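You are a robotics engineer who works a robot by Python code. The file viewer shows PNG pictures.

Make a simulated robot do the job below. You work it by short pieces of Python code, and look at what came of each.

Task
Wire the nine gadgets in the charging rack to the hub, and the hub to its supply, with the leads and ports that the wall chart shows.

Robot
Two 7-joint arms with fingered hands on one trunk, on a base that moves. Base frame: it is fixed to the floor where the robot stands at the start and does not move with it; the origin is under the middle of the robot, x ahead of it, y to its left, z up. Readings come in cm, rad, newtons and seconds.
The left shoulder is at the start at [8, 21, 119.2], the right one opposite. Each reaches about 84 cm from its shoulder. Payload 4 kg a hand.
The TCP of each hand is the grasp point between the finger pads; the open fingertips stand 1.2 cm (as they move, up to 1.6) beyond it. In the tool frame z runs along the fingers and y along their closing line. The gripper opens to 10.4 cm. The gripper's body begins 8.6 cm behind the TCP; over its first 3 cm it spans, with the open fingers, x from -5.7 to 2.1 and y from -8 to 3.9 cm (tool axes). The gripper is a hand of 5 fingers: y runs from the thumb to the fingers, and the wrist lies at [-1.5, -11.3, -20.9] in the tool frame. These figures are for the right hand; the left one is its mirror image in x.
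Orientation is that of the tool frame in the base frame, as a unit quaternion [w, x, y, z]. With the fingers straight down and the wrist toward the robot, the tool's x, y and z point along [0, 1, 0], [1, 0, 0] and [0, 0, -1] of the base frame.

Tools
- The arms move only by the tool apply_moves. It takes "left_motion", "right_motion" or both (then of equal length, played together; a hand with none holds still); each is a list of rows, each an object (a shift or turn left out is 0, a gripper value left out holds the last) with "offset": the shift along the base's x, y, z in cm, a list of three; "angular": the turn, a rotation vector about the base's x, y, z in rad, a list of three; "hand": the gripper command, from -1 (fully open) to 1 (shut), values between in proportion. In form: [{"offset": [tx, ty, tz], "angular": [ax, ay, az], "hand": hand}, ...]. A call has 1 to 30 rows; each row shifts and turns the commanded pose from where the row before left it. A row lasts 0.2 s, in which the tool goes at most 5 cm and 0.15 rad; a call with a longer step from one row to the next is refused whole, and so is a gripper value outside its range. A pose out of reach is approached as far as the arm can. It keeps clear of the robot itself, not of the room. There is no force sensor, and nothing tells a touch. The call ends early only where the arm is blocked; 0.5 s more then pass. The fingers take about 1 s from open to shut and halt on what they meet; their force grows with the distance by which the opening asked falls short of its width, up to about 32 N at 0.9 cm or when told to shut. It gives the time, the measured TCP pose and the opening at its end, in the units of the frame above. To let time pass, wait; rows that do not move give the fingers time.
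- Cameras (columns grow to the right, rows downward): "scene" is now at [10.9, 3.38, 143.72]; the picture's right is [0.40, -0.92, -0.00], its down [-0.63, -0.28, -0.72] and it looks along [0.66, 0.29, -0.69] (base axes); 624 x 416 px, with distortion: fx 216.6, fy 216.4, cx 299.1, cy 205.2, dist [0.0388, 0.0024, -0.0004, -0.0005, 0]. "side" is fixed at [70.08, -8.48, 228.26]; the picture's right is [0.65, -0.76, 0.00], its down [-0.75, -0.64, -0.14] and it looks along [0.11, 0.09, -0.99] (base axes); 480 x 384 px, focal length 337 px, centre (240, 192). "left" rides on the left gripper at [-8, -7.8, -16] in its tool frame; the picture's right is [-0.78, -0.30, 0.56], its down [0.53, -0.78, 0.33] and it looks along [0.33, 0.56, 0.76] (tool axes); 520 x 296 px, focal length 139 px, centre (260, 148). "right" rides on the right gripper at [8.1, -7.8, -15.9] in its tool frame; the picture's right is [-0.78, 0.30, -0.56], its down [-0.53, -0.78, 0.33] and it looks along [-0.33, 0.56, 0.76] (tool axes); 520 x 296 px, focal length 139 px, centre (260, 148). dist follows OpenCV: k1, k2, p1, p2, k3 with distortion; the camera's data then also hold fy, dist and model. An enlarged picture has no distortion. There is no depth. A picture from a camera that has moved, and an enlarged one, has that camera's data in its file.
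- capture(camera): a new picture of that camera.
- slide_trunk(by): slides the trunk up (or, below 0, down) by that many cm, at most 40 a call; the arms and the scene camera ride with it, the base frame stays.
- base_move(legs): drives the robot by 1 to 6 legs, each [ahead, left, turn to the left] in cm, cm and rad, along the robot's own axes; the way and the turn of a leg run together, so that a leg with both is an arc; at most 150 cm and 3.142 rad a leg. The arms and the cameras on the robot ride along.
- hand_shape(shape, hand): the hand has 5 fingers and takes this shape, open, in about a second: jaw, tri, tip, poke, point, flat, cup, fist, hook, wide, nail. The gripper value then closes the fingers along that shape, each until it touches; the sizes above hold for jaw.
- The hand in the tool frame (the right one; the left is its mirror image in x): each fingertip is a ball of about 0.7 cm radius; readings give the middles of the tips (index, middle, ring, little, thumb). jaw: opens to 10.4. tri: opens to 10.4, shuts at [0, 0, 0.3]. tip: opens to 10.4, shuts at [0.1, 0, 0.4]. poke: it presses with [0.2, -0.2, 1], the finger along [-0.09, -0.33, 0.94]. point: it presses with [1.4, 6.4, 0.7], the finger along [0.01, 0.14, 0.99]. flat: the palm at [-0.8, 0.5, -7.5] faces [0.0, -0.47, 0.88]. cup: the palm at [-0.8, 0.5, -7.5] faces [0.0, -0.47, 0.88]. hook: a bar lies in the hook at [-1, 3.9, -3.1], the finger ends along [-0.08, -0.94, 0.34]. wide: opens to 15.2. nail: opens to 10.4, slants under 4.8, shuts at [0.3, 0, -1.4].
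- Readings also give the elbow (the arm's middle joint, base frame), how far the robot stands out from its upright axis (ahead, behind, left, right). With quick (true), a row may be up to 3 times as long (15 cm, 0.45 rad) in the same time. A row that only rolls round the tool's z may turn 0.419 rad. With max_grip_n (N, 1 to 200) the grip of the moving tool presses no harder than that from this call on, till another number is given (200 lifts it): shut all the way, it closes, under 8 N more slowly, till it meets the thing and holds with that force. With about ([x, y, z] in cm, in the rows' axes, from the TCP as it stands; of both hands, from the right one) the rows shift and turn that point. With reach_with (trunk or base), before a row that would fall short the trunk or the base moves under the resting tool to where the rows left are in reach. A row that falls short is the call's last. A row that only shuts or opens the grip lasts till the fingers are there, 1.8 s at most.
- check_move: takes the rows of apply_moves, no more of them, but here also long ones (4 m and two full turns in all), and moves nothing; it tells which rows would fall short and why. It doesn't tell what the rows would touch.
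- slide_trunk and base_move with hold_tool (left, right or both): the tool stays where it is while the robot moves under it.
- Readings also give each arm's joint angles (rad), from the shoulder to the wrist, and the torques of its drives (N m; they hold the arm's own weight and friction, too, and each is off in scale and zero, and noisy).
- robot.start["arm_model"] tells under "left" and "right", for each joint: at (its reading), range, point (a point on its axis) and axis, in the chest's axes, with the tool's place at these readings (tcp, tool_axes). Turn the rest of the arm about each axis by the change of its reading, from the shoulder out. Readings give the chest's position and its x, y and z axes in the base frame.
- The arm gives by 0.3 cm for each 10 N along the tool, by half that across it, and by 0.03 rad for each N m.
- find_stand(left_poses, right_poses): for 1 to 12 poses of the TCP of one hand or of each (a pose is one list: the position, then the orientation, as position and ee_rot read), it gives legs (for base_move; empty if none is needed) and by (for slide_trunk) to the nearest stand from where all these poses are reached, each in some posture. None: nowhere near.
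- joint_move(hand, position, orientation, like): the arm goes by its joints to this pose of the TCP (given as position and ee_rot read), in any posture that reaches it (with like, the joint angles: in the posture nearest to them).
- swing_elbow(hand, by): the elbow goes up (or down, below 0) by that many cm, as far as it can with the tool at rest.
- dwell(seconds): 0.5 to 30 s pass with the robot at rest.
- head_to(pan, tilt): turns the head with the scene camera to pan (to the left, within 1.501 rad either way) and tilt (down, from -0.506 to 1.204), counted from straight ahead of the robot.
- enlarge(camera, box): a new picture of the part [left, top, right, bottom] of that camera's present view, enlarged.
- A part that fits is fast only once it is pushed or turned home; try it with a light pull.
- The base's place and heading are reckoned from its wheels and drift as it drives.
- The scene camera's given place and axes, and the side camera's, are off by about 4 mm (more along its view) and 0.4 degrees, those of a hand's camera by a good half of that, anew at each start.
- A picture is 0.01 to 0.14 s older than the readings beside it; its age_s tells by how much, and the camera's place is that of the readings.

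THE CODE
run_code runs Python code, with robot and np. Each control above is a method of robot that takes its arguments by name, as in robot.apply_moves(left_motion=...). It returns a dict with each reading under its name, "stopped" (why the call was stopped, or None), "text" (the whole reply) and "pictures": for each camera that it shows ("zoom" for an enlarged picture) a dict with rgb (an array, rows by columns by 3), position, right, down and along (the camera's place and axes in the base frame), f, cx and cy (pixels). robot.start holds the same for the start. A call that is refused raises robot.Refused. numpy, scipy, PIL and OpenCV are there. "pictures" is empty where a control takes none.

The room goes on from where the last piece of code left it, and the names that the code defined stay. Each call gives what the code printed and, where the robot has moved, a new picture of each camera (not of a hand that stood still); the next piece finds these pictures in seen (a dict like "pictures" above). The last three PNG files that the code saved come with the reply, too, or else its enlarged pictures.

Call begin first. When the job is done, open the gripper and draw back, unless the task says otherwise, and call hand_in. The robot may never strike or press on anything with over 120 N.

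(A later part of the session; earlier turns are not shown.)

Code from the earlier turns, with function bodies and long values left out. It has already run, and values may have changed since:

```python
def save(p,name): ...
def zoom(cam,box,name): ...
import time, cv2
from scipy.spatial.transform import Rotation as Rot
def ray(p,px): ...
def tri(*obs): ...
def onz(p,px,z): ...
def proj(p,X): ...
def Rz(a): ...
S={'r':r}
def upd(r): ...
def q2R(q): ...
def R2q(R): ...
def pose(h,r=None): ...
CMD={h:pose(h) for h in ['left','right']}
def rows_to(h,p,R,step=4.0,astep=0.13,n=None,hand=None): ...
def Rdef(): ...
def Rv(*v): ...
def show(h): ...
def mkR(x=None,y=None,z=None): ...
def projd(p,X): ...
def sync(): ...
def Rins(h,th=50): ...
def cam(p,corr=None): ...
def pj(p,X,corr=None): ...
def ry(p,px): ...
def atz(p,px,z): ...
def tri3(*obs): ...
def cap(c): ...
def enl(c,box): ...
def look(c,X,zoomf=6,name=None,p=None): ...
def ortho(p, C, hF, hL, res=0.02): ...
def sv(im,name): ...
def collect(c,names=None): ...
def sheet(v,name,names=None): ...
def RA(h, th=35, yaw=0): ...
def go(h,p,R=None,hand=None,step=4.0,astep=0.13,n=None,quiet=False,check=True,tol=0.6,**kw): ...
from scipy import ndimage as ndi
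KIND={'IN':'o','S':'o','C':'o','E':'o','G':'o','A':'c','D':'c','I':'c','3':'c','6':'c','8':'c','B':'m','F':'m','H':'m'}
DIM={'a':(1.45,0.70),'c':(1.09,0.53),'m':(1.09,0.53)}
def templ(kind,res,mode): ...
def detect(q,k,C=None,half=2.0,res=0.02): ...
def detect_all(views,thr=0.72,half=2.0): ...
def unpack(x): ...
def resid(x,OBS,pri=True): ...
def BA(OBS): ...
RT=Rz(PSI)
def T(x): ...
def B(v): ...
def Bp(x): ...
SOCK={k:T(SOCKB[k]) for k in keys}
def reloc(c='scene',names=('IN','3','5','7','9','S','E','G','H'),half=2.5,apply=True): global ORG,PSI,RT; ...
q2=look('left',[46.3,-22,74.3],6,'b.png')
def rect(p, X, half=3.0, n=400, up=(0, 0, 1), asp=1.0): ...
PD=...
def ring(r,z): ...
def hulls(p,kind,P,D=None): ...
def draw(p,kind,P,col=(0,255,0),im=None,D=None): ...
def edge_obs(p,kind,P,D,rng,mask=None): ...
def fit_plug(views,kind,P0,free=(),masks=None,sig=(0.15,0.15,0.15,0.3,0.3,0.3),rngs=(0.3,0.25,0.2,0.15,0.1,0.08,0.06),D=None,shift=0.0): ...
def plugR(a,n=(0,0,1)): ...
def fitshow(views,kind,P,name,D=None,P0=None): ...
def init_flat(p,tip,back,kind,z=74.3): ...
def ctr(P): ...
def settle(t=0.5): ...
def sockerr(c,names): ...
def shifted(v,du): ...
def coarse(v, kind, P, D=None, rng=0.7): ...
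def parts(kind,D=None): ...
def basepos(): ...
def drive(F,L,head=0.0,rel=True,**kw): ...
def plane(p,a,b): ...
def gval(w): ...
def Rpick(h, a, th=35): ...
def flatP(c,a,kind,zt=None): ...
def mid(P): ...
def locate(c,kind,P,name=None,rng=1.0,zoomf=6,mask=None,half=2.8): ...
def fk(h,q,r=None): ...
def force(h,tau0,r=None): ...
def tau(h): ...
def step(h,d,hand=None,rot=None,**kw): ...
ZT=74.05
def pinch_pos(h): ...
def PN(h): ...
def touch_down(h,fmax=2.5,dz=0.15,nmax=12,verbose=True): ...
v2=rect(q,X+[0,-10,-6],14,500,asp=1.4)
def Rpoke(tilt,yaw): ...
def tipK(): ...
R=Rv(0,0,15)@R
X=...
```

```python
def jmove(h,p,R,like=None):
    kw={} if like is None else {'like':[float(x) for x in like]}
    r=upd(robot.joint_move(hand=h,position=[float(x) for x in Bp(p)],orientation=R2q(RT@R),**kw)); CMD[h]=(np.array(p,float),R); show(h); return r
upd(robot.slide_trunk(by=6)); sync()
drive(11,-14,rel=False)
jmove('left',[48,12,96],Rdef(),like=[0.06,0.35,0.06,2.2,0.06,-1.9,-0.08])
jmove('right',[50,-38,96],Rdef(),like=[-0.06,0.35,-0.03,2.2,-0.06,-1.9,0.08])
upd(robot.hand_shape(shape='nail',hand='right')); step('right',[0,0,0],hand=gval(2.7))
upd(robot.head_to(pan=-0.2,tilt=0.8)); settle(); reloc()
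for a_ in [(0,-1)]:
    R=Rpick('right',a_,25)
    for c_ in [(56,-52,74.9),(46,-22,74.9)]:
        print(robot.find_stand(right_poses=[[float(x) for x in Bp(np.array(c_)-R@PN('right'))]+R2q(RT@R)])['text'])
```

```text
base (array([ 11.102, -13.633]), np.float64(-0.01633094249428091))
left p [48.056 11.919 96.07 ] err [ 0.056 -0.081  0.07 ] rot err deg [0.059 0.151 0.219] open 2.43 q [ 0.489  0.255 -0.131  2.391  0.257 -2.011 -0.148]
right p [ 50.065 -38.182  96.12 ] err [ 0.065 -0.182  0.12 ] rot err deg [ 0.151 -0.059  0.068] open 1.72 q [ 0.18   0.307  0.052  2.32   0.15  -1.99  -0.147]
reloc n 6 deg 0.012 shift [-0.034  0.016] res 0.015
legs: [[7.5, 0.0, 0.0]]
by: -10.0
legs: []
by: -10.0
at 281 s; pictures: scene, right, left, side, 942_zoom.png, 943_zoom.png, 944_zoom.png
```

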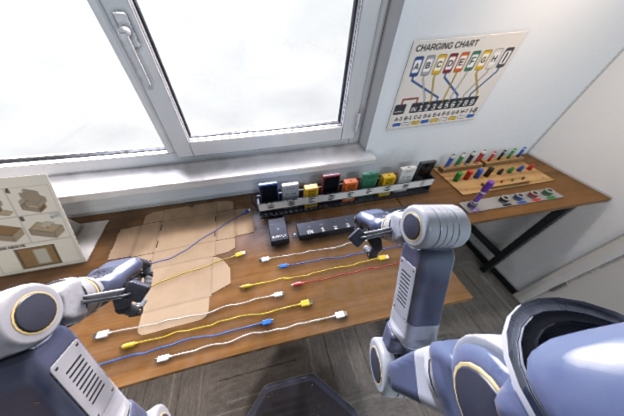

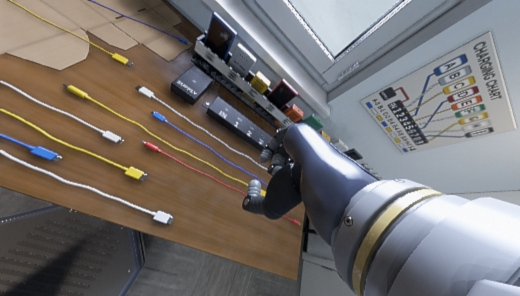

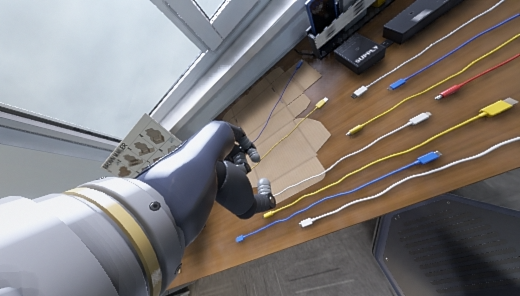

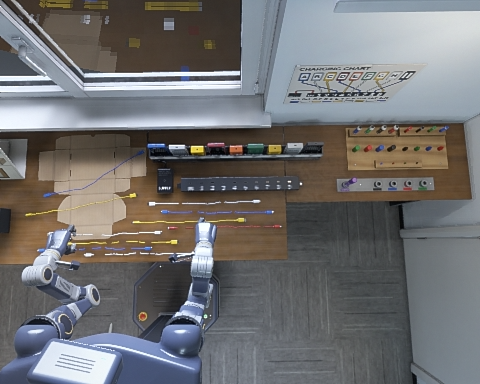

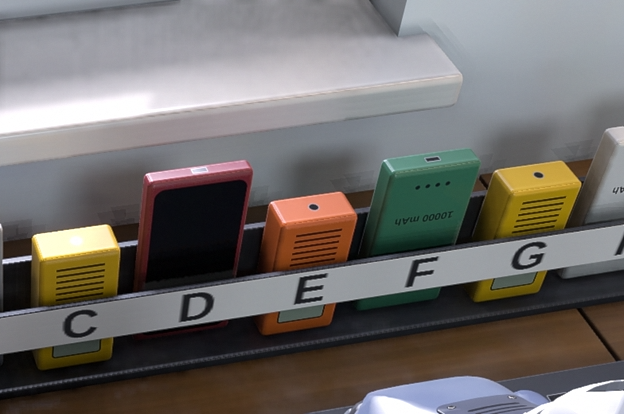

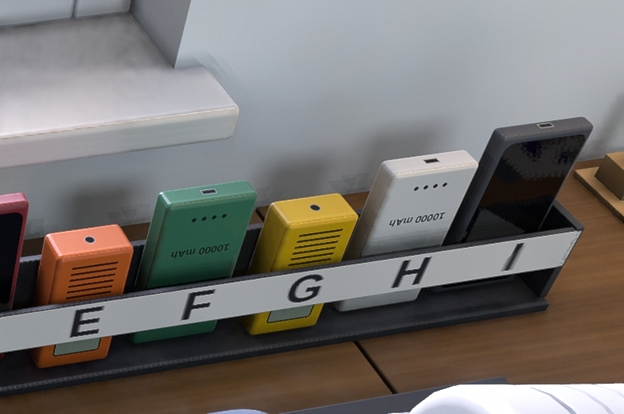

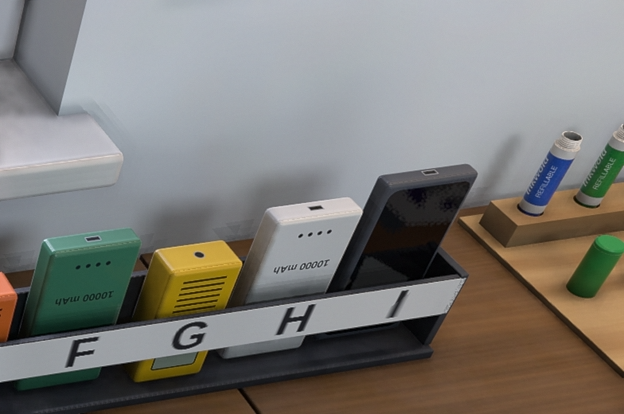

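```python
TH=25
HELD={}
def prepick(h,c,a,kind,th=None,back=4.5,up=3.5,rng=1.0,name='a.png',move=True):
    th=TH if th is None else th
    P=flatP(c,a,kind); R=Rpick(h,a,th); a=P[1][:,2]
    if move: go(h,mid(P)-a*back+[0,0,up+0.5]-R@PN(h),R,hand=gval(PD[kind]['W']+1.1)); settle()
    return locate(h,kind,P,name,rng=rng)
def pick(h,P,kind,th=None,at=1.6,lift=2.4,grip=20,name='b.png',sgn=1):
    th=TH if th is None else th
    a=P[1][:,2]; R=Rpick(h,a*sgn,th); c=P[0]-a*at; c[2]=ZT+0.8
    f=np.array(S['r'][h+'_fingertips']); pn=PN(h)+np.array([0,-0.12,0])
    go(h,c+[0,0,1.8]-R@pn,R,quiet=True)
    go(h,c+[0,0,0.6]-R@pn,R,quiet=True); settle()
    e=pose(h)[0]-CMD[h][0]; step(h,[-e[0]*0.7,-e[1]*0.7,-0.1])
    t0=touch_down(h,fmax=2.5,verbose=False); print('touch at',pinch_pos(h),'aim',c,force(h,t0).round(1))
    step(h,[0,0,0],hand=1.0,max_grip_n=5); settle()
    p,R_=pose(h); Pt=(R_.T@(P[0]-p),R_.T@P[1])
    step(h,[0,0,lift],n=3); o1=S['r'][h+'_opening']
    if o1<0.3: print('MISSED',o1); return False
    for g in (10,grip): step(h,[0,0,0],hand=1.0,max_grip_n=g)
    settle(); print('opening',o1,S['r'][h+'_opening'],S['r'][h+'_fingertips'][0],S['r'][h+'_fingertips'][4])
    HELD[h]=dict(kind=kind,P=Pt)
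    Pw=heldP(h); q=look(h,ctr(Pw),6); v=rect(q,ctr(Pw),2.8,400,up=-Pw[1][:,2]); sv(draw(v,kind,Pw),name)
    return True
def heldP(h,r=None):
    p,R=pose(h,r); Pt=HELD[h]['P']; return (p+R@Pt[0],R@Pt[1])
go('right',[58,-22,88],Rpick('right',(0,1),TH))
Pw=prepick('right',(63.9,-12.0),(0,1),'a')
```

```text
right p [ 58.092 -22.139  88.11 ] err [ 0.092 -0.139  0.11 ] rot err deg [0.052 0.323 0.322] open 2.69 q [-0.07   0.18  -0.035  1.939  0.298 -1.414  0.298]
right p [ 64.031 -16.108  77.19 ] err [ 0.131 -0.021  0.147] rot err deg [0.052 0.323 0.322] open 2.69 q [-0.176  0.246 -0.103  1.463  0.234 -0.977  0.358]
plug mid [ 64.124 -11.982  74.45 ] dir deg 90.8 [(154, 0.006, 1.0)]
at 284 s; pictures: scene, right, side, a.png
```

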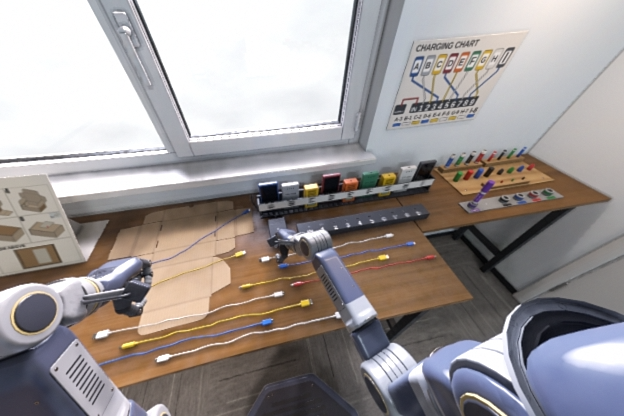

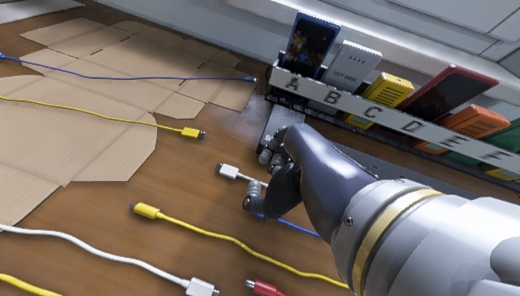

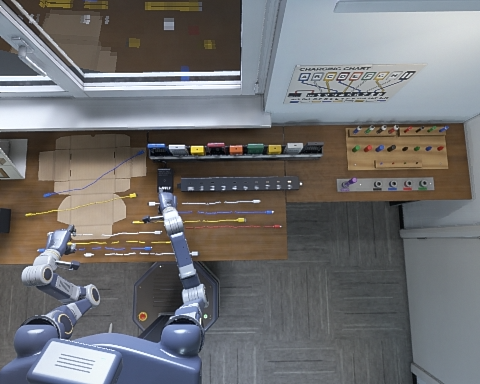

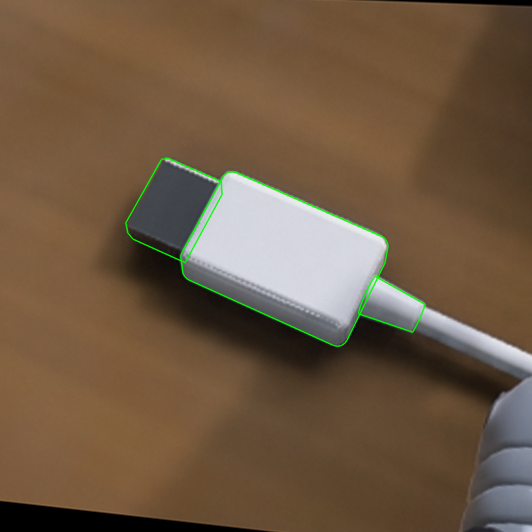

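```python
pick('right',Pw,'a')
```

```text
touch at [ 64.058 -12.349  74.825] aim [ 64.128 -12.282  74.85 ] [-1.  -0.5  3.5]
opening 1.12 0.98 [0.35, 1.17, -1.33] [0.24, -1.43, -1.51]
at 293 s; pictures: scene, right, side, b.png
```

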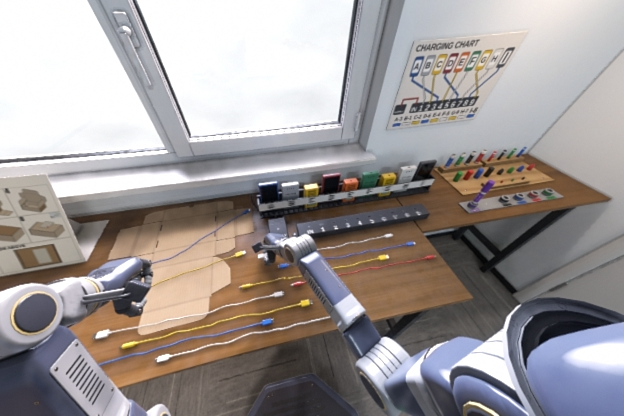

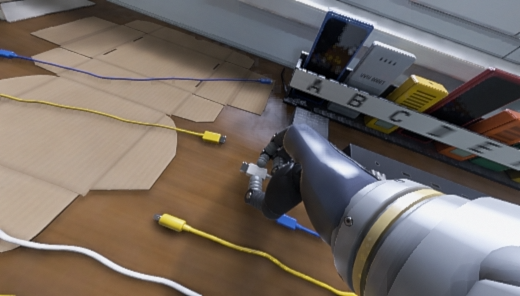

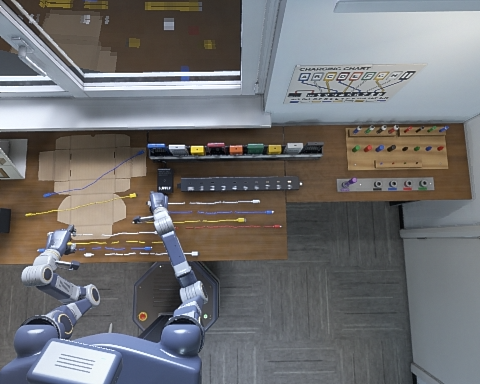

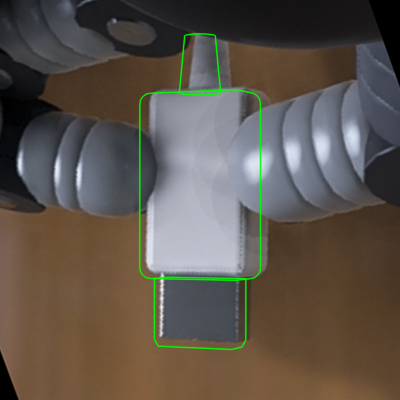

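```python
def goP(h,X,R=None,**kw):
    R=CMD[h][1] if R is None else R
    return go(h,np.array(X,float)-R@PN(h),R,**kw)
goP('right',[62,-16,84],step=2.5)
goP('right',[63,-27,90],RA('right',TH),step=2.5,astep=0.1)
goP('right',[72.6,-35,87],step=2.5); settle()
Pw=heldP('right'); print(Pw)
q=look('right',ctr(Pw),6); v=rect(q,ctr(Pw),2.8,400); sv(draw(v,'a',Pw),'a.png')
q=look('scene',ctr(Pw),4,'b.png')
```

```text
right p [ 61.913 -15.543  82.56 ] err [-0.081  0.043 -0.033] rot err deg [-0.181 -0.106 -0.15 ] open 0.97 q [-0.195  0.237 -0.108  1.663  0.195 -1.152  0.422]
right p [ 64.48  -27.087  89.52 ] err [ 0.073 -0.087 -0.067] rot err deg [-0.141 -0.038  0.097] open 0.97 q [ 0.162  0.04  -0.045  1.829  0.937 -1.033 -2.255]
right p [ 74.043 -34.934  86.62 ] err [0.036 0.066 0.033] rot err deg [0.064 0.052 0.052] open 0.97 q [ 0.269  0.37   0.031  1.351  1.087 -1.108 -2.506]
(array([ 72.857, -34.855,  85.12 ]), array([[-0.   , -1.   , -0.003],
       [-1.   ,  0.   , -0.001],
       [ 0.001,  0.003, -1.   ]]))
at 301 s; pictures: scene, right, side, a.png, b.png
```

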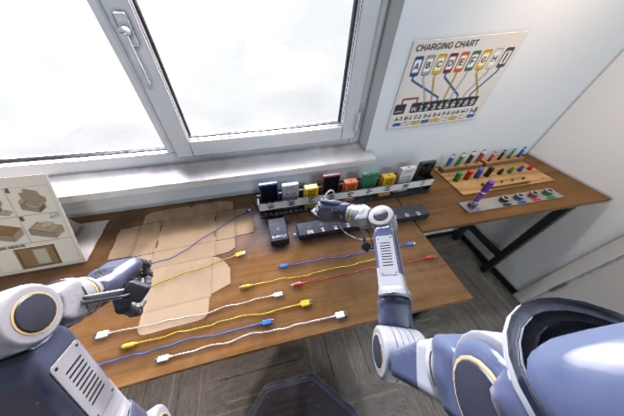

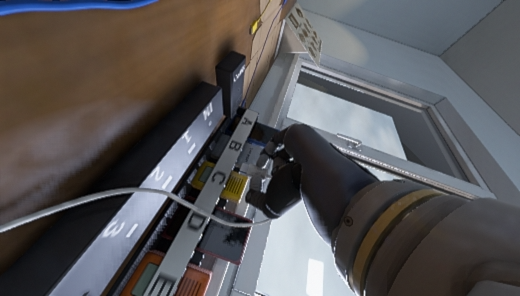

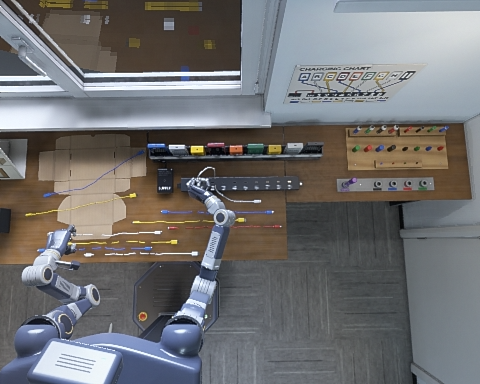

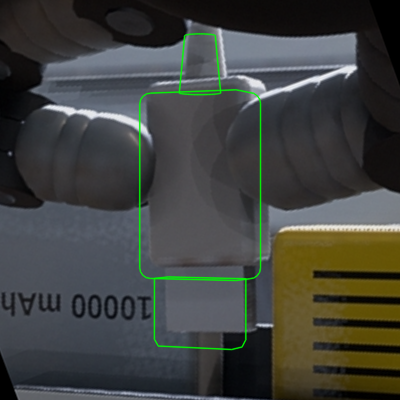

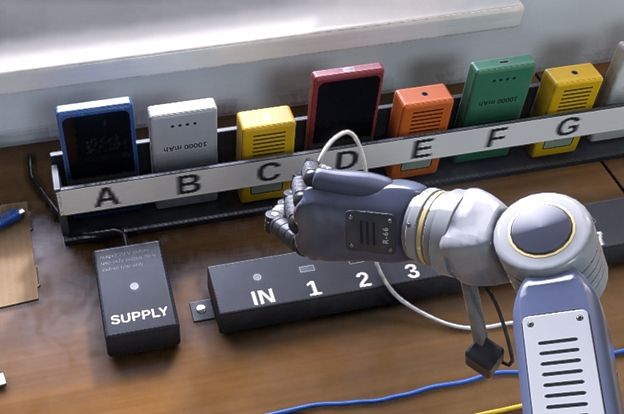

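```python
CAMT={'left':np.array([-8,-7.8,-16.]),'right':np.array([8.1,-7.8,-15.9])}
def gocam(h,X,R,**kw): return go(h,np.array(X,float)-R@CAMT[h],R,**kw)
sockerr('right',['IN','1','2','3','4'])
goP('right',[72.7,-35.1,80.9],step=2.0)
go('left',[66,0,98],Rv(0,0,-30)@RA('left',30))
gocam('left',[68.6,-8,86],Rv(0,0,-30)@RA('left',0)); settle()
Pw=heldP('right'); X=SOCK['1']+[0,0,1.8]
q=look('right',X,6); v=rect(q,X,3,450); q2=look('left',X,6); v2=rect(q2,X,3,450)
def drawsock(v,k,im,col=(255,0,0)):
    if KIND[k]=='o': pts=ring(0.4,0)
    else: w,t=DIM[KIND[k]]; pts=np.array([[t/2,w/2,0],[t/2,-w/2,0],[-t/2,-w/2,0],[-t/2,w/2,0]])
    cv2.polylines(im,[np.round(pj(v,SOCK[k]+pts)*16).astype(np.int32)],True,col,1,cv2.LINE_AA,4); return im
sv(np.hstack([drawsock(w,'1',draw(w,'a',Pw)) for w in (v,v2)]),'a.png')
sv(np.hstack([v['rgb'],v2['rgb']]),'b.png')
sockerr('left',['S','IN','1','2','3','4'])
```

```text
right IN 0.88 [-0.061  0.073  0.   ]
  right 1 0.81 [-0.027  0.068  0.   ]
  right 2 0.85 [-0.025  0.043  0.   ]
  right 3 0.81 [-0.04   0.048  0.   ]
right p [ 74.163 -35.098  80.32 ] err [ 0.056  0.002 -0.167] rot err deg [-0.026  0.087 -0.006] open 0.97 q [ 0.262  0.353  0.045  1.166  1.185 -1.03  -2.719]
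left p [66.041  0.152 97.89 ] err [ 0.041  0.152 -0.11 ] rot err deg [ 0.051 -0.22  -0.094] open 2.43 q [ 0.482  0.56  -0.229  1.571  1.295 -1.674 -2.264]
NOT MOVED: left hand would fall short: row 7 (row 7: joint 7 at its end (1 is at the shoulder); short by 3.1 cm and 0.07 rad; another posture of the arm reaches the last pose; with reach_with the robot looks for a place from which the rows are in reach)
left fingertips at the last pose, as now bent (base frame): [[72.8, 32.9, 93.8], [69.0, 34.5, 94.9], [68.1, 34.6, 96.5], [67.4, 34.5, 97.6], [71.7, 36.7, 93.8]]
Traceback (most recent call last):
  File "code56", line 7, in <module>
    gocam('left',[68.6,-8,86],Rv(0,0,-30)@RA('left',0)); settle()
    ~~~~~^^^^^^^^^^^^^^^^^^^^^^^^^^^^^^^^^^^^^^^^^^^^^^
  File "code56", line 3, in gocam
    def gocam(h,X,R,**kw): return go(h,np.array(X,float)-R@CAMT[h],R,**kw)
                                  ~~^^^^^^^^^^^^^^^^^^^^^^^^^^^^^^^^^^^^^^
  File "code14", line 9, in go
    print('NOT MOVED:',t); raise RuntimeError('reach')
                           ^^^^^^^^^^^^^^^^^^^^^^^^^^^
RuntimeError: reach
at 307 s; pictures: scene, right, left, side, 990_zoom.png, 991_zoom.png, 992_zoom.png
```

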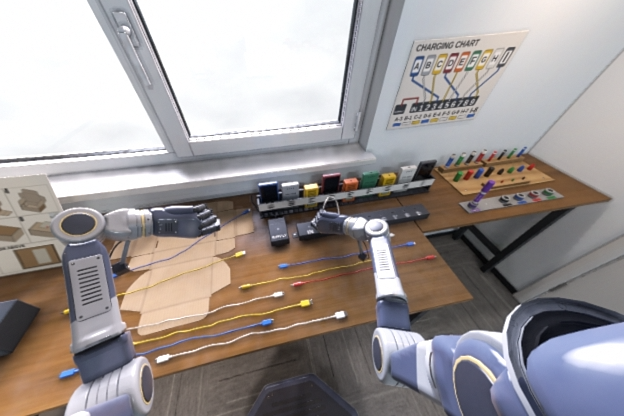

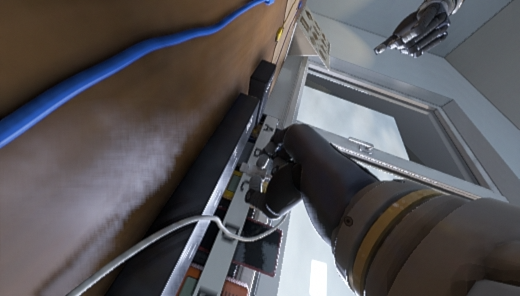

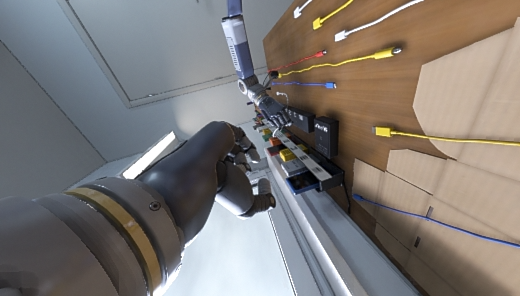

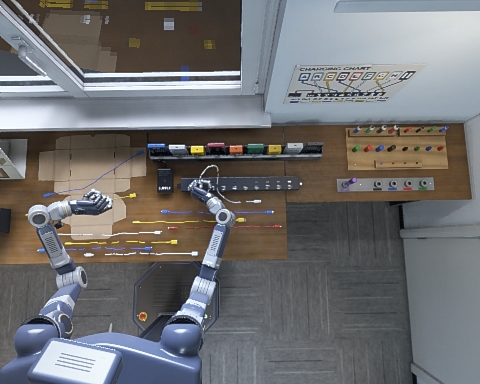

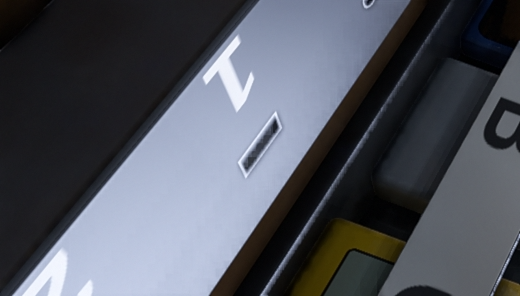

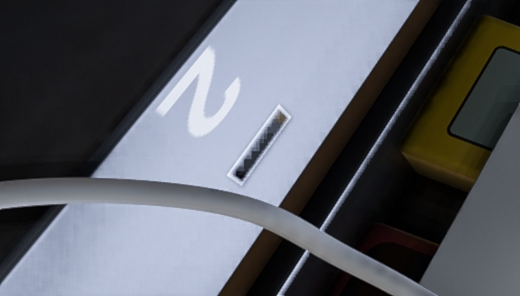

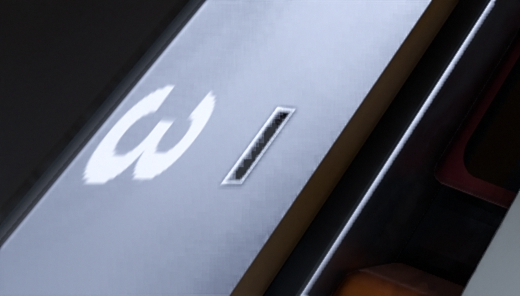

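```python
gocam('left',[67,-6,88],Rv(0,0,-25)@RA('left',20)); settle()
def drawsock(v,k,im,col=(255,0,0)):
    if KIND[k]=='o': pts=ring(0.4,0)
    else: w,t=DIM[KIND[k]]; pts=np.array([[t/2,w/2,0],[t/2,-w/2,0],[-t/2,-w/2,0],[-t/2,w/2,0]])
    cv2.polylines(im,[np.round(pj(v,SOCK[k]+pts)*16).astype(np.int32)],True,col,1,cv2.LINE_AA,4); return im
def boost(v,lo=1,hi=99.5,gam=0.7):
    im=v['rgb'].astype(np.float32); m=im.max(2)>0; a,b=np.percentile(im[m],[lo,hi]); w=dict(v)
    w['rgb']=(255*np.clip((im-a)/(b-a),0,1)**gam).astype(np.uint8); return w
Pw=heldP('right'); X=SOCK['1']+[0,0,1.8]
q=look('right',X,6); v=boost(rect(q,X,3,450)); q2=look('left',X,6); v2=boost(rect(q2,X,3,450))
sv(np.hstack([drawsock(w,'1',draw(w,'a',Pw)) for w in (v,v2)]),'a.png')
sv(np.hstack([v['rgb'],v2['rgb']]),'b.png')
sockerr('left',['S','IN','1','2','3','4'])
```

```text
left p [ 79.802 -20.7    90.18 ] err [-0.008 -0.12   0.135] rot err deg [0.174 0.129 0.097] open 2.43 q [-0.061  0.74  -0.262  0.89   1.344 -0.883 -2.63 ]
  left S 0.86 [-0.025  0.189  0.   ]
  left IN 0.88 [-0.025  0.297  0.   ]
  left 1 0.87 [-0.032  0.361  0.   ]
  left 2 0.91 [-0.038  0.421  0.   ]
at 310 s; pictures: scene, left, side, a.png, b.png
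```

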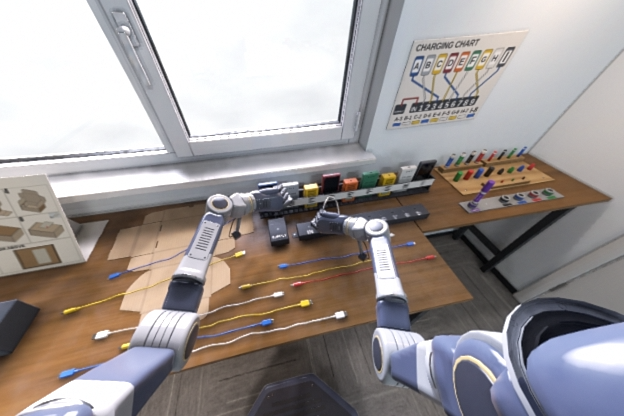

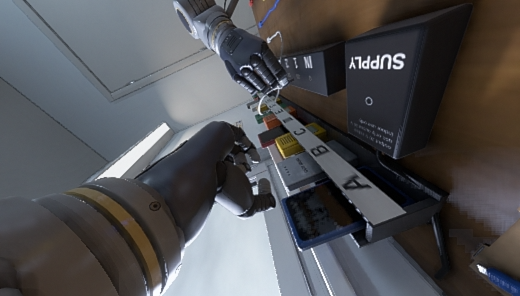

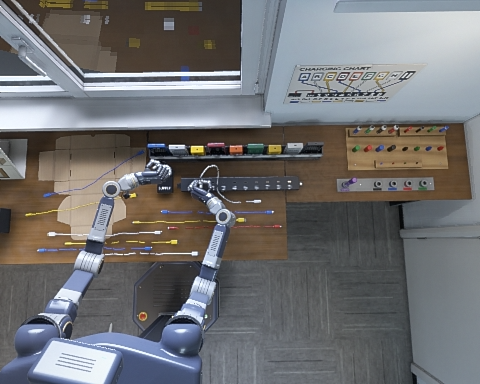

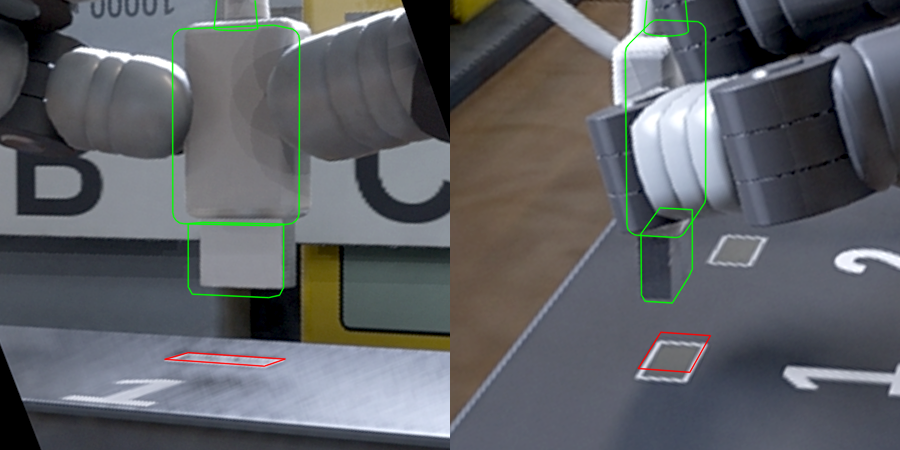

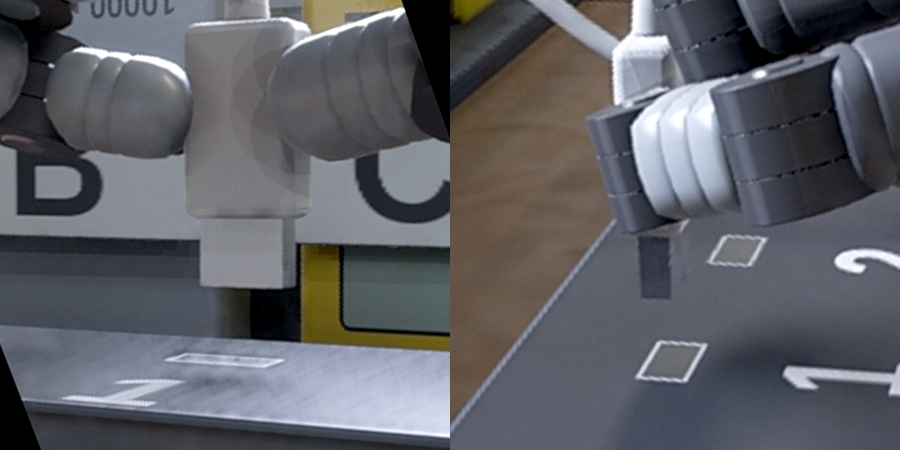

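```python
def capsules(h):
    p,R=pose(h); f=np.array(S['r'][h+'_fingertips']); C=[]
    w=lambda v: p+R@v
    d=f[0]+[0,1.85,-0.22]; pp=f[0]+[0,3.55,-2.25]; C+=[(w(f[0]),w(d),0.76),(w(d),w(pp),0.82),(w(pp),w(f[0]+[0,2.2,-7.0]),0.95)]
    d=f[4]+[0,-2.36,-0.44]; pp=f[4]+[0,-3.5,-3.6]; C+=[(w(f[4]),w(d),0.86),(w(d),w(pp),0.95),(w(pp),w(f[4]+[0,-2.2,-8.5]),1.5)]
    for i in (1,2,3):
        d=f[i]+[0,0.8,1.9]; pp=f[i]+[0,2.8,2.0]; C+=[(w(f[i]),w(d),0.8),(w(d),w(pp),0.82)]
    return C
def occluded(o,X,C,mar=0.1):
    d=X-o; L=np.linalg.norm(d,axis=1); d=d/L[:,None]; occ=np.zeros(len(X),bool)
    for a,b,r in C:
        for s in np.linspace(0,1,8):
            c=a+s*(b-a)-o; t=np.clip(d@c,0,L+0.15); occ|=np.linalg.norm(d*t[:,None]-c,axis=1)<r+mar
    return occ
def samples(v,kind,P,C=None,stp=0.06):
    # model points (plug frame) with image normals
    H=hulls(v,kind,P); V=parts(kind); pos,R=P; o,_=cam(v); sc=v['f']/np.linalg.norm(o-pos); oc=(o-pos)@R; D=PD[kind]
    polys=[u[idx].astype(np.float32) for idx,u in H]; X=[];N=[];W=[]
    ax=pj(v,pos+R[:,2])-pj(v,pos); ax/=np.linalg.norm(ax)
    def add(pi,A,Bq,ua,ub,cen,acc,wt):
        e=ub-ua; Ln=np.linalg.norm(e)
        if Ln<1e-6: return acc
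        nr=np.array([e[1],-e[0]])/Ln; nr*=np.sign(nr@(ua-cen)+1e-9)
        while acc<Ln:
            s=acc/Ln; acc+=stp*sc; x=ua+s*e; xo=x+nr*0.03*sc; hid=False
            for j,poly in enumerate(polys):
                if j==pi or (pi,j) in((1,2),(2,1)): continue
                if cv2.pointPolygonTest(poly,(float(xo[0]),float(xo[1])),True)>-0.02*sc and not(pi==0 and j==1 and oc[2]<0.5): hid=True
            if pi==2 and abs(e@ax)/Ln<0.9: hid=True
            if not hid: X.append(A+s*(Bq-A)); N.append(nr); W.append(wt)
        return acc-Ln
    for pi,(idx,u) in enumerate(H):
        cen=u[idx].mean(0); acc=0
        for a,b in zip(idx,np.roll(idx,-1)): acc=add(pi,V[pi][a],V[pi][b],u[a],u[b],cen,acc,[1,1.4,0.7][pi])
    if kind=='a' and abs(oc[0])>1.5 and abs(oc[1])>1.5:
        A=np.array([np.sign(oc[0])*D['w']/2,np.sign(oc[1])*D['t']/2,0.1]); Bq=A+[0,0,D['l']-0.2]
        ua,ub=pj(v,pos+np.array([A,Bq])@R.T); add(1,A,Bq,ua,ub,ua+[1,0],0,1.4)
    X=np.array(X);N=np.array(N);W=np.array(W); Xw=pos+X@R.T; u=pj(v,Xw); Hh,Ww=v['rgb'].shape[:2]
    ok=(u[:,0]>6)&(u[:,0]<Ww-7)&(u[:,1]>6)&(u[:,1]<Hh-7)
    if C: ok&=~occluded(o,Xw,C)
    return X[ok],N[ok],W[ok],sc
def prep(v):
    if 'gx' in v: return v
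    im=v['rgb']; lab=cv2.cvtColor(im,cv2.COLOR_RGB2LAB).astype(np.float32); lab[...,1:]*=2.0; lab=cv2.GaussianBlur(lab,(0,0),1.3)
    v['gx']=cv2.Sobel(lab,cv2.CV_32F,1,0)/8; v['gy']=cv2.Sobel(lab,cv2.CV_32F,0,1)/8
    bad=cv2.dilate((im.max(2)==0).astype(np.uint8),np.ones((11,11)))>0; bad=ndi.binary_opening(bad,np.ones((14,14))); v['gx'][bad]=0; v['gy'][bad]=0
    return v
def gsamp(v,u,N):
    sh=u.shape[:-1]; uu=u.reshape(-1,2).astype(np.float32); n=len(uu); pad=(-n)%1000; uu=np.vstack([uu,np.zeros((pad,2),np.float32)]).reshape(-1,1000,2)
    gx=cv2.remap(v['gx'],uu[...,0],uu[...,1],cv2.INTER_LINEAR).reshape(-1,3)[:n].reshape(sh+(3,)); gy=cv2.remap(v['gy'],uu[...,0],uu[...,1],cv2.INTER_LINEAR).reshape(-1,3)[:n].reshape(sh+(3,))
    return np.linalg.norm(gx*N[...,0:1]+gy*N[...,1:2],axis=-1)
def perturb(P,x,piv=np.array([0,0,-1.0])):
    R=P[1]@Rot.from_rotvec(x[:3]).as_matrix(); return (P[0]+P[1]@(piv+x[3:6])-R@piv,R)
def fit2(views,kind,P0,C=None,sig=(0.08,0.06,0.08,0.25,0.25,0.25),seed=0,iters=14,n=500):
    # cross-entropy search for the pose whose outline lies best on the pictures' edges
    rs=np.random.RandomState(seed); sig=np.array(sig,float); views=[prep(v) for v in views]
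    if kind=='o': sig[2]=1e-4
    best=None; piv=np.array([0,0,-1.0])
    def score(xs,Pc,Sm):
        Rs=Pc[1]@Rot.from_rotvec(xs[:,:3]).as_matrix(); ts=Pc[0]+(piv+xs[:,3:])@Pc[1].T-Rs@piv; s=np.zeros(len(xs))
        for v,(X,N,W,sc) in zip(views,Sm):
            if len(X)==0: continue
            g=gsamp(v,pj(v,ts[:,None]+np.einsum('nij,mj->nmi',Rs,X)),N[None]); s+=(np.sqrt(np.minimum(g,12)+0.3)*W).sum(1)
        return s
    Pc=P0; off=np.zeros(6)
    for rnd in range(3):
        Sm=[samples(v,kind,Pc,C) for v in views]; cands=[]
        for tr in range(4 if rnd==0 else 1):
            mu=np.zeros(6); cov=np.diag((sig*([0.45,0.45,0.45,.8,.8,.8] if rnd==0 else [0.4,.4,.4,.15,.15,.15]))**2)
            for it in range(iters):
                xs=rs.multivariate_normal(mu,cov,n*(4 if it==0 else 1)); s=score(xs,Pc,Sm)-3.0*(((xs+off)/sig)**2).sum(1)
                el=xs[np.argsort(-s)[:40]]; mu=el.mean(0); cov=0.75*np.cov(el.T)+0.25*cov+np.eye(6)*1e-12
            cands.append((s.max(),mu))
        sb,mu=max(cands,key=lambda c:c[0]); Pc=perturb(Pc,mu); off=off+mu
    Sm=[samples(v,kind,Pc,C) for v in views]
    q=[(len(X),round(float((gsamp(v,pj(v,Pc[0]+X@Pc[1].T),N)>1.5).mean()),2)) if len(X) else (0,0) for v,(X,N,W,sc) in zip(views,Sm)]
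    return Pc,q,Sm
def sockpts(k,grow=0):
    if KIND[k]=='o': return ring(0.4+grow,0)
    w,t=DIM[KIND[k]]; w=w/2+grow; t=t/2+grow; return np.array([[t,w,0],[t,-w,0],[-t,-w,0],[-t,w,0]])
def sockshift(v,k,rng=0.45,hide=None):
    o,_=cam(v); sc=v['f']/np.linalg.norm(o-SOCK[k]); g=v['rgb'].astype(np.float32); g=0.5*g.min(2)+0.5*g.mean(2); H,W=g.shape
    def fill(gr):
        m=np.zeros((H*3,W*3),np.uint8); cv2.fillPoly(m,[np.round(((pj(v,SOCK[k]+sockpts(k,gr))+.5)*3-.5)*16).astype(np.int32)],255,cv2.LINE_AA,4)
        return cv2.GaussianBlur(cv2.resize(m,(W,H),interpolation=cv2.INTER_AREA).astype(np.float32)/255,(0,0),0.6*sc/v['pxcm'])
    out=fill(0); inn=fill(-0.08); msk=cv2.dilate((out>0.1).astype(np.uint8),np.ones((9,9)))
    ys,xs=np.nonzero(msk); y0,y1,x0,x1=ys.min(),ys.max()+1,xs.min(),xs.max()+1; n=int(rng*sc)
    gp=cv2.copyMakeBorder(g,n,n,n,n,cv2.BORDER_REPLICATE)[y0:y1+2*n,x0:x1+2*n]; best=(-1,)
    for a,b in ((1,1.4),(1,0),(1,0.8),(0,1)):
        t=(a*out-b*inn)[y0:y1,x0:x1]; m=cv2.matchTemplate(gp,t,cv2.TM_CCOEFF_NORMED,mask=msk[y0:y1,x0:x1].astype(np.float32)); m=np.nan_to_num(m,nan=-1,posinf=-1,neginf=-1)
        i,j=np.unravel_index(m.argmax(),m.shape)
        if m[i,j]>best[0] and 0<i<2*n and 0<j<2*n:
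            di=0.5*(m[i-1,j]-m[i+1,j])/(m[i-1,j]-2*m[i,j]+m[i+1,j]); dj=0.5*(m[i,j-1]-m[i,j+1])/(m[i,j-1]-2*m[i,j]+m[i,j+1])
            best=(float(m[i,j]),np.array([j+dj-n,i+di-n]))
    return best if best[0]>0 else (0,np.zeros(2))
def report(k,kind,P):
    tip=P[0]+P[1][:,2]*PD[kind]['l']; a=P[1][:,2]; w=P[1][:,0]*np.sign(P[1][1,0])
    print(f"tip-sock {tip-SOCK[k]}  lean of tip F {np.degrees(a[0]):.1f} L {np.degrees(a[1]):.1f} yaw {np.degrees(np.arctan2(-w[0],w[1])):.1f}")
    return tip-SOCK[k]
def drawfit(v,kind,P,Sm=None,k=None):
    im=v['rgb'].copy()
    if k: drawsock(v,k,im)
    if Sm is None: return draw(v,kind,P,im=im)
    for u in pj(v,P[0]+Sm[0]@P[1].T): cv2.circle(im,(int(round(u[0]*16)),int(round(u[1]*16))),14,(0,255,0),-1,cv2.LINE_AA,4)
    return im
def hover(h,k,cams=None,name='a.png',sig=None,update=True,nosock=(),raw=None):
    kind=HELD[h]['kind']; P0=heldP(h); cams=cams or [h,'left' if h=='right' else 'right']
    top=P0[0][2]+3.5; X=np.array([SOCK[k][0],SOCK[k][1],(top+SOCK[k][2]-0.6)/2]); half=max(2.6,(top-SOCK[k][2]+0.6)/2+0.1); vs=[]
    for c in cams:
        v=boost(rect(look(c,X,6 if half<3.2 else 5),X,half,int(half*75)*2,asp=0.85))
        s,du=(0,np.zeros(2)) if c in nosock else sockshift(v,k)
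        print(' ',c,'socket score',round(s,2),'shift cm',du/75)
        if s>0.5: v=shifted(v,du)
        vs.append(v)
    P,q,Sm=fit2(vs,kind,P0,capsules(h),**({} if sig is None else {'sig':sig})); print('  fit',q,'moved',P[0]-P0[0])
    d=report(k,kind,P)
    sv(np.hstack([drawfit(v,kind,P,s_,k) for v,s_ in zip(vs,Sm)]),name); S['vs']=vs
    if raw: sv(np.hstack([v['rgb'] for v in vs]),raw)
    if update:
        p,R=pose(h); HELD[h]['P']=(R.T@(P[0]-p),R.T@P[1])
    S['P']=P; return P
t=time.time(); P=hover('right','1'); print(time.time()-t)
```

```text
right socket score 0.84 shift cm [-0.004  0.013]
  left socket score 0.91 shift cm [-0.037  0.124]
  fit [(163, 0.94), (88, 0.84)] moved [ 0.044 -0.166  0.097]
tip-sock [ 0.139 -0.278  0.958]  lean of tip F -2.1 L -0.8 yaw -1.2
11.33200478553772
at 310 s; pictures: a.png
```

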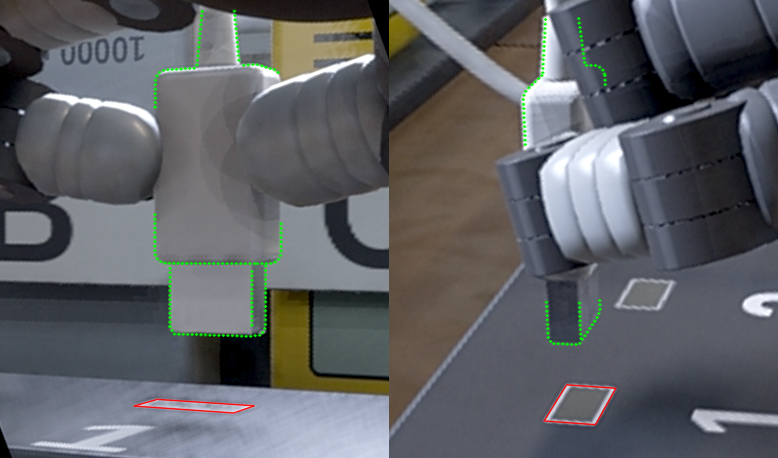

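```python
def align(h,k,gap,rot=True,off=(0,0),gain=1.0):
    kind=HELD[h]['kind']; P=heldP(h); tip=P[0]+P[1][:,2]*PD[kind]['l']; a=P[1][:,2]
    dR=np.eye(3)
    if rot:
        ax=np.cross(a,[0,0,-1.]); dR=Rot.from_rotvec(ax/max(np.linalg.norm(ax),1e-9)*np.arcsin(np.linalg.norm(ax))).as_matrix()
        if kind!='o':
            w=dR@P[1][:,0]; w*=np.sign(w[1]); dR=Rz(-np.arctan2(-w[0],w[1]))@dR
    p,R=pose(h); tgt=SOCK[k]+[off[0],off[1],gap]
    pn=tgt+dR@(p-tip); d=pn-p; d[:2]*=gain
    go(h,CMD[h][0]+d,dR@CMD[h][1],quiet=True,check=False,step=1.0,astep=0.05); settle()
align('right','1',0.4)
P=hover('right','1',sig=(0.04,0.03,0.05,0.15,0.15,0.15))
```

```text
right socket score 0.54 shift cm [-0.002  0.036]
  left socket score 0.64 shift cm [-0.006  0.119]
  fit [(162, 0.9), (93, 0.86)] moved [ 0.022  0.092 -0.127]
tip-sock [0.009 0.123 0.358]  lean of tip F -0.3 L 0.2 yaw 1.2
at 312 s; pictures: scene, right, side, a.png
```

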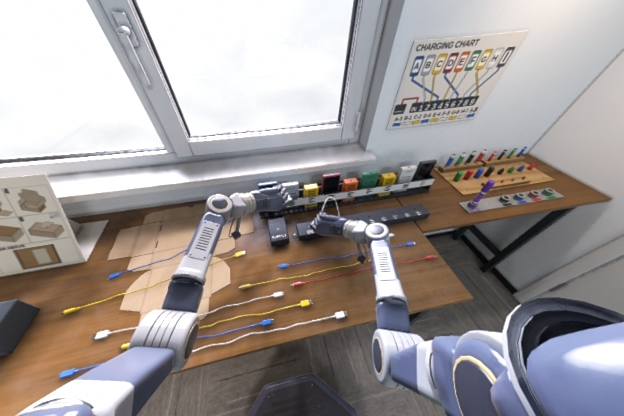

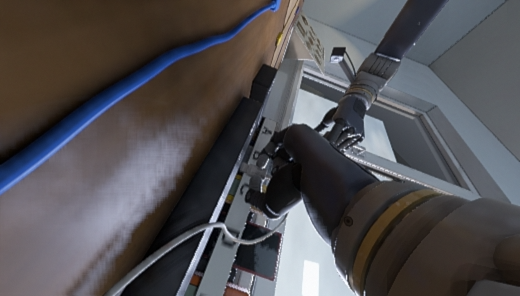

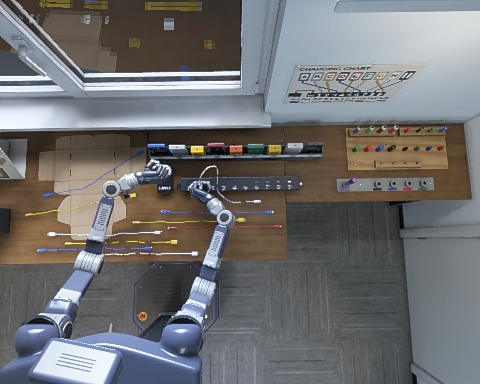

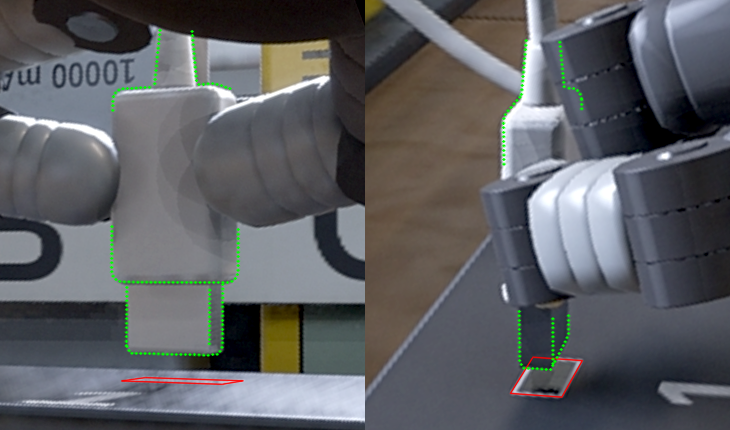

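```python
def tipoff(h,k):
    P=heldP(h); return P[0]+P[1][:,2]*PD[HELD[h]['kind']]['l']-SOCK[k]
def descend(h,k,t0,n,dz=0.15,fmax=6):
    for i in range(n):
        step(h,[0,0,-dz]); f=force(h,t0); d=tipoff(h,k); print('  tip',d.round(2),'lag',(pose(h)[0]-CMD[h][0]).round(2),'f',f.round(1))
        if f[2]>fmax: break
    return d,f
def peek(h,k,name='a.png',cams=None,half=2.4):
    cams=cams or [h,'left' if h=='right' else 'right']; X=SOCK[k]+[0,0,1.3]
    vs=[boost(rect(look(c,X,6),X,half,360,asp=1.0)) for c in cams]; sv(np.hstack([v['rgb'] for v in vs]),name); S['vs']=vs
align('right','1',0.3,rot=False,gain=0.8); t0=tau('right'); print(tipoff('right','1'))
descend('right','1',t0,6,fmax=5)
peek('right','1')
```

```text
[-0.068  0.113  0.268]
  tip [-0.1   0.14  0.22] lag [-0.03  0.1  -0.01] f [-0.   0.2 -0. ]
  tip [-0.17  0.13 -0.07] lag [-0.1   0.09 -0.15] f [-0.   0.1  0. ]
  tip [-0.1  -0.   -0.12] lag [-0.03 -0.04 -0.05] f [-0.   0.   0.4]
  tip [-0.16  0.13 -0.23] lag [-0.09  0.09 -0.01] f [-0.   0.   1.6]
  tip [-0.06  0.06 -0.43] lag [ 0.01  0.02 -0.06] f [ 0.1 -0.1  3.8]
  tip [-0.05  0.02 -0.36] lag [ 0.02 -0.02  0.16] f [-1.2 -1.8  4.7]
at 316 s; pictures: scene, right, side, a.png
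```

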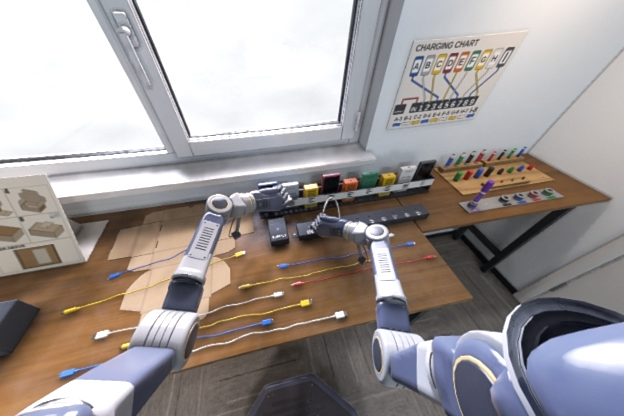

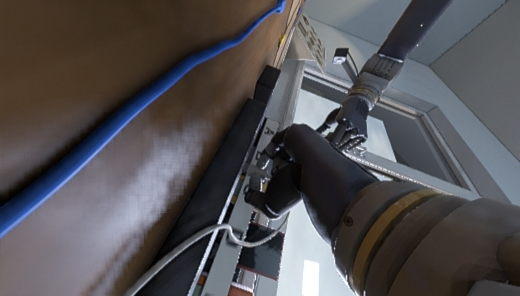

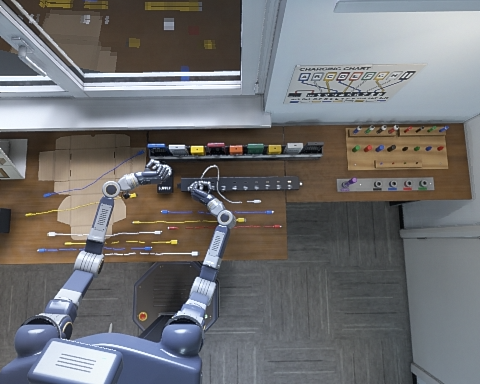

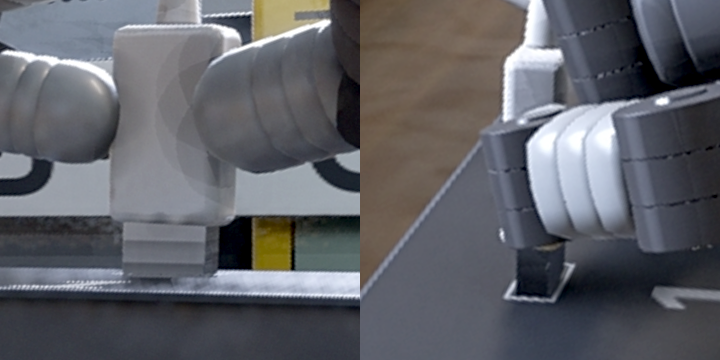

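```python
step('right',[0.04,0,0])
descend('right','1',t0,5,fmax=10)
peek('right','1')
```

```text
tip [ 0.01  0.01 -0.39] lag [ 0.04 -0.04  0.28] f [-1.5 -1.7  6.2]
  tip [-0.03 -0.05 -0.58] lag [-0.   -0.09  0.24] f [-1.9 -1.5  6.4]
  tip [-0.1   0.04 -0.65] lag [-0.07  0.01  0.32] f [-1.3 -1.2  8.1]
  tip [-0.1   0.05 -0.68] lag [-0.08  0.02  0.45] f [-0.6 -1.   8.7]
  tip [ 0.03  0.07 -0.78] lag [0.05 0.03 0.5 ] f [-0.  -0.6  9.7]
at 319 s; pictures: scene, right, side, a.png
```

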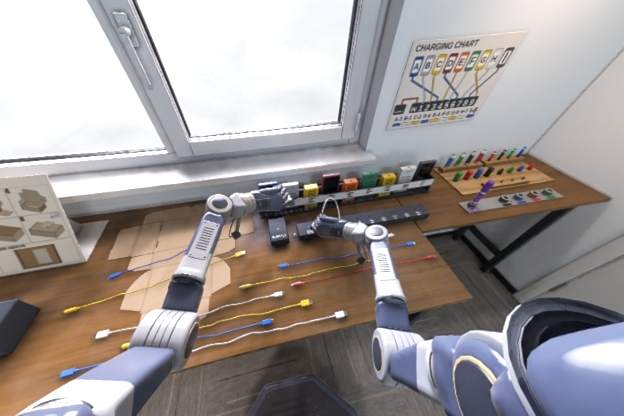

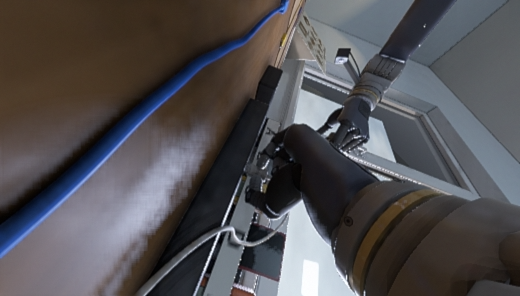

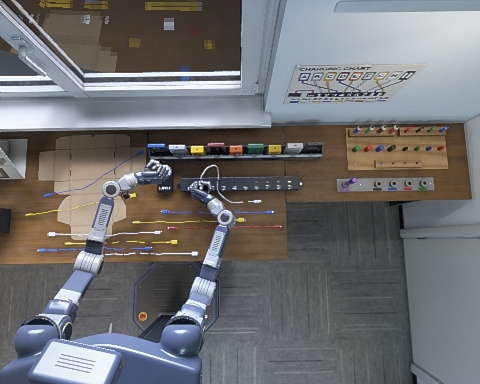

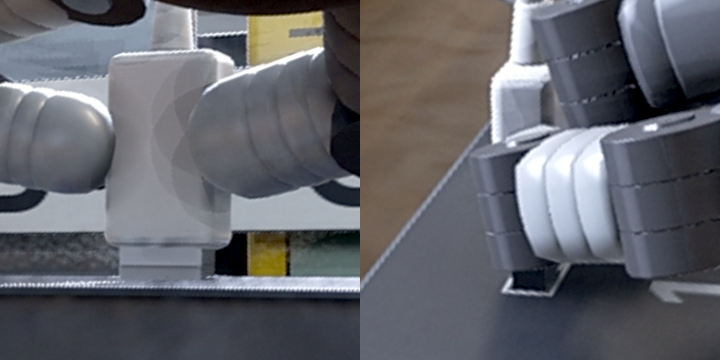

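```python
step('right',[-0.05,0,0])
descend('right','1',t0,6,fmax=18)
peek('right','1'); print(S['r']['right_opening'],S['r']['right_fingertips'])
```

```text
tip [-0.11  0.12 -1.07] lag [-0.03  0.09  0.35] f [-1.5 -1.1  8.6]
  tip [-0.06  0.04 -1.14] lag [0.01 0.01 0.44] f [-0.2 -1.1  8.9]
  tip [-0.05  0.06 -1.16] lag [0.02 0.02 0.57] f [-0.6 -1.2 11. ]
  tip [-0.1   0.07 -1.31] lag [-0.03  0.04  0.57] f [-0.5  0.1 13.2]
  tip [-0.08  0.07 -1.34] lag [-0.01  0.03  0.69] f [-1.6  0.4 13.9]
  tip [-0.07  0.17 -1.33] lag [-0.    0.13  0.85] f [-0.9  0.3 15.4]
0.97 [[0.26, 1.16, -1.29], [-0.86, -0.36, -5.89], [-2.49, -0.38, -6.45], [-3.71, -0.46, -6.95], [0.18, -1.52, -1.51]]
at 322 s; pictures: scene, right, side, a.png
```

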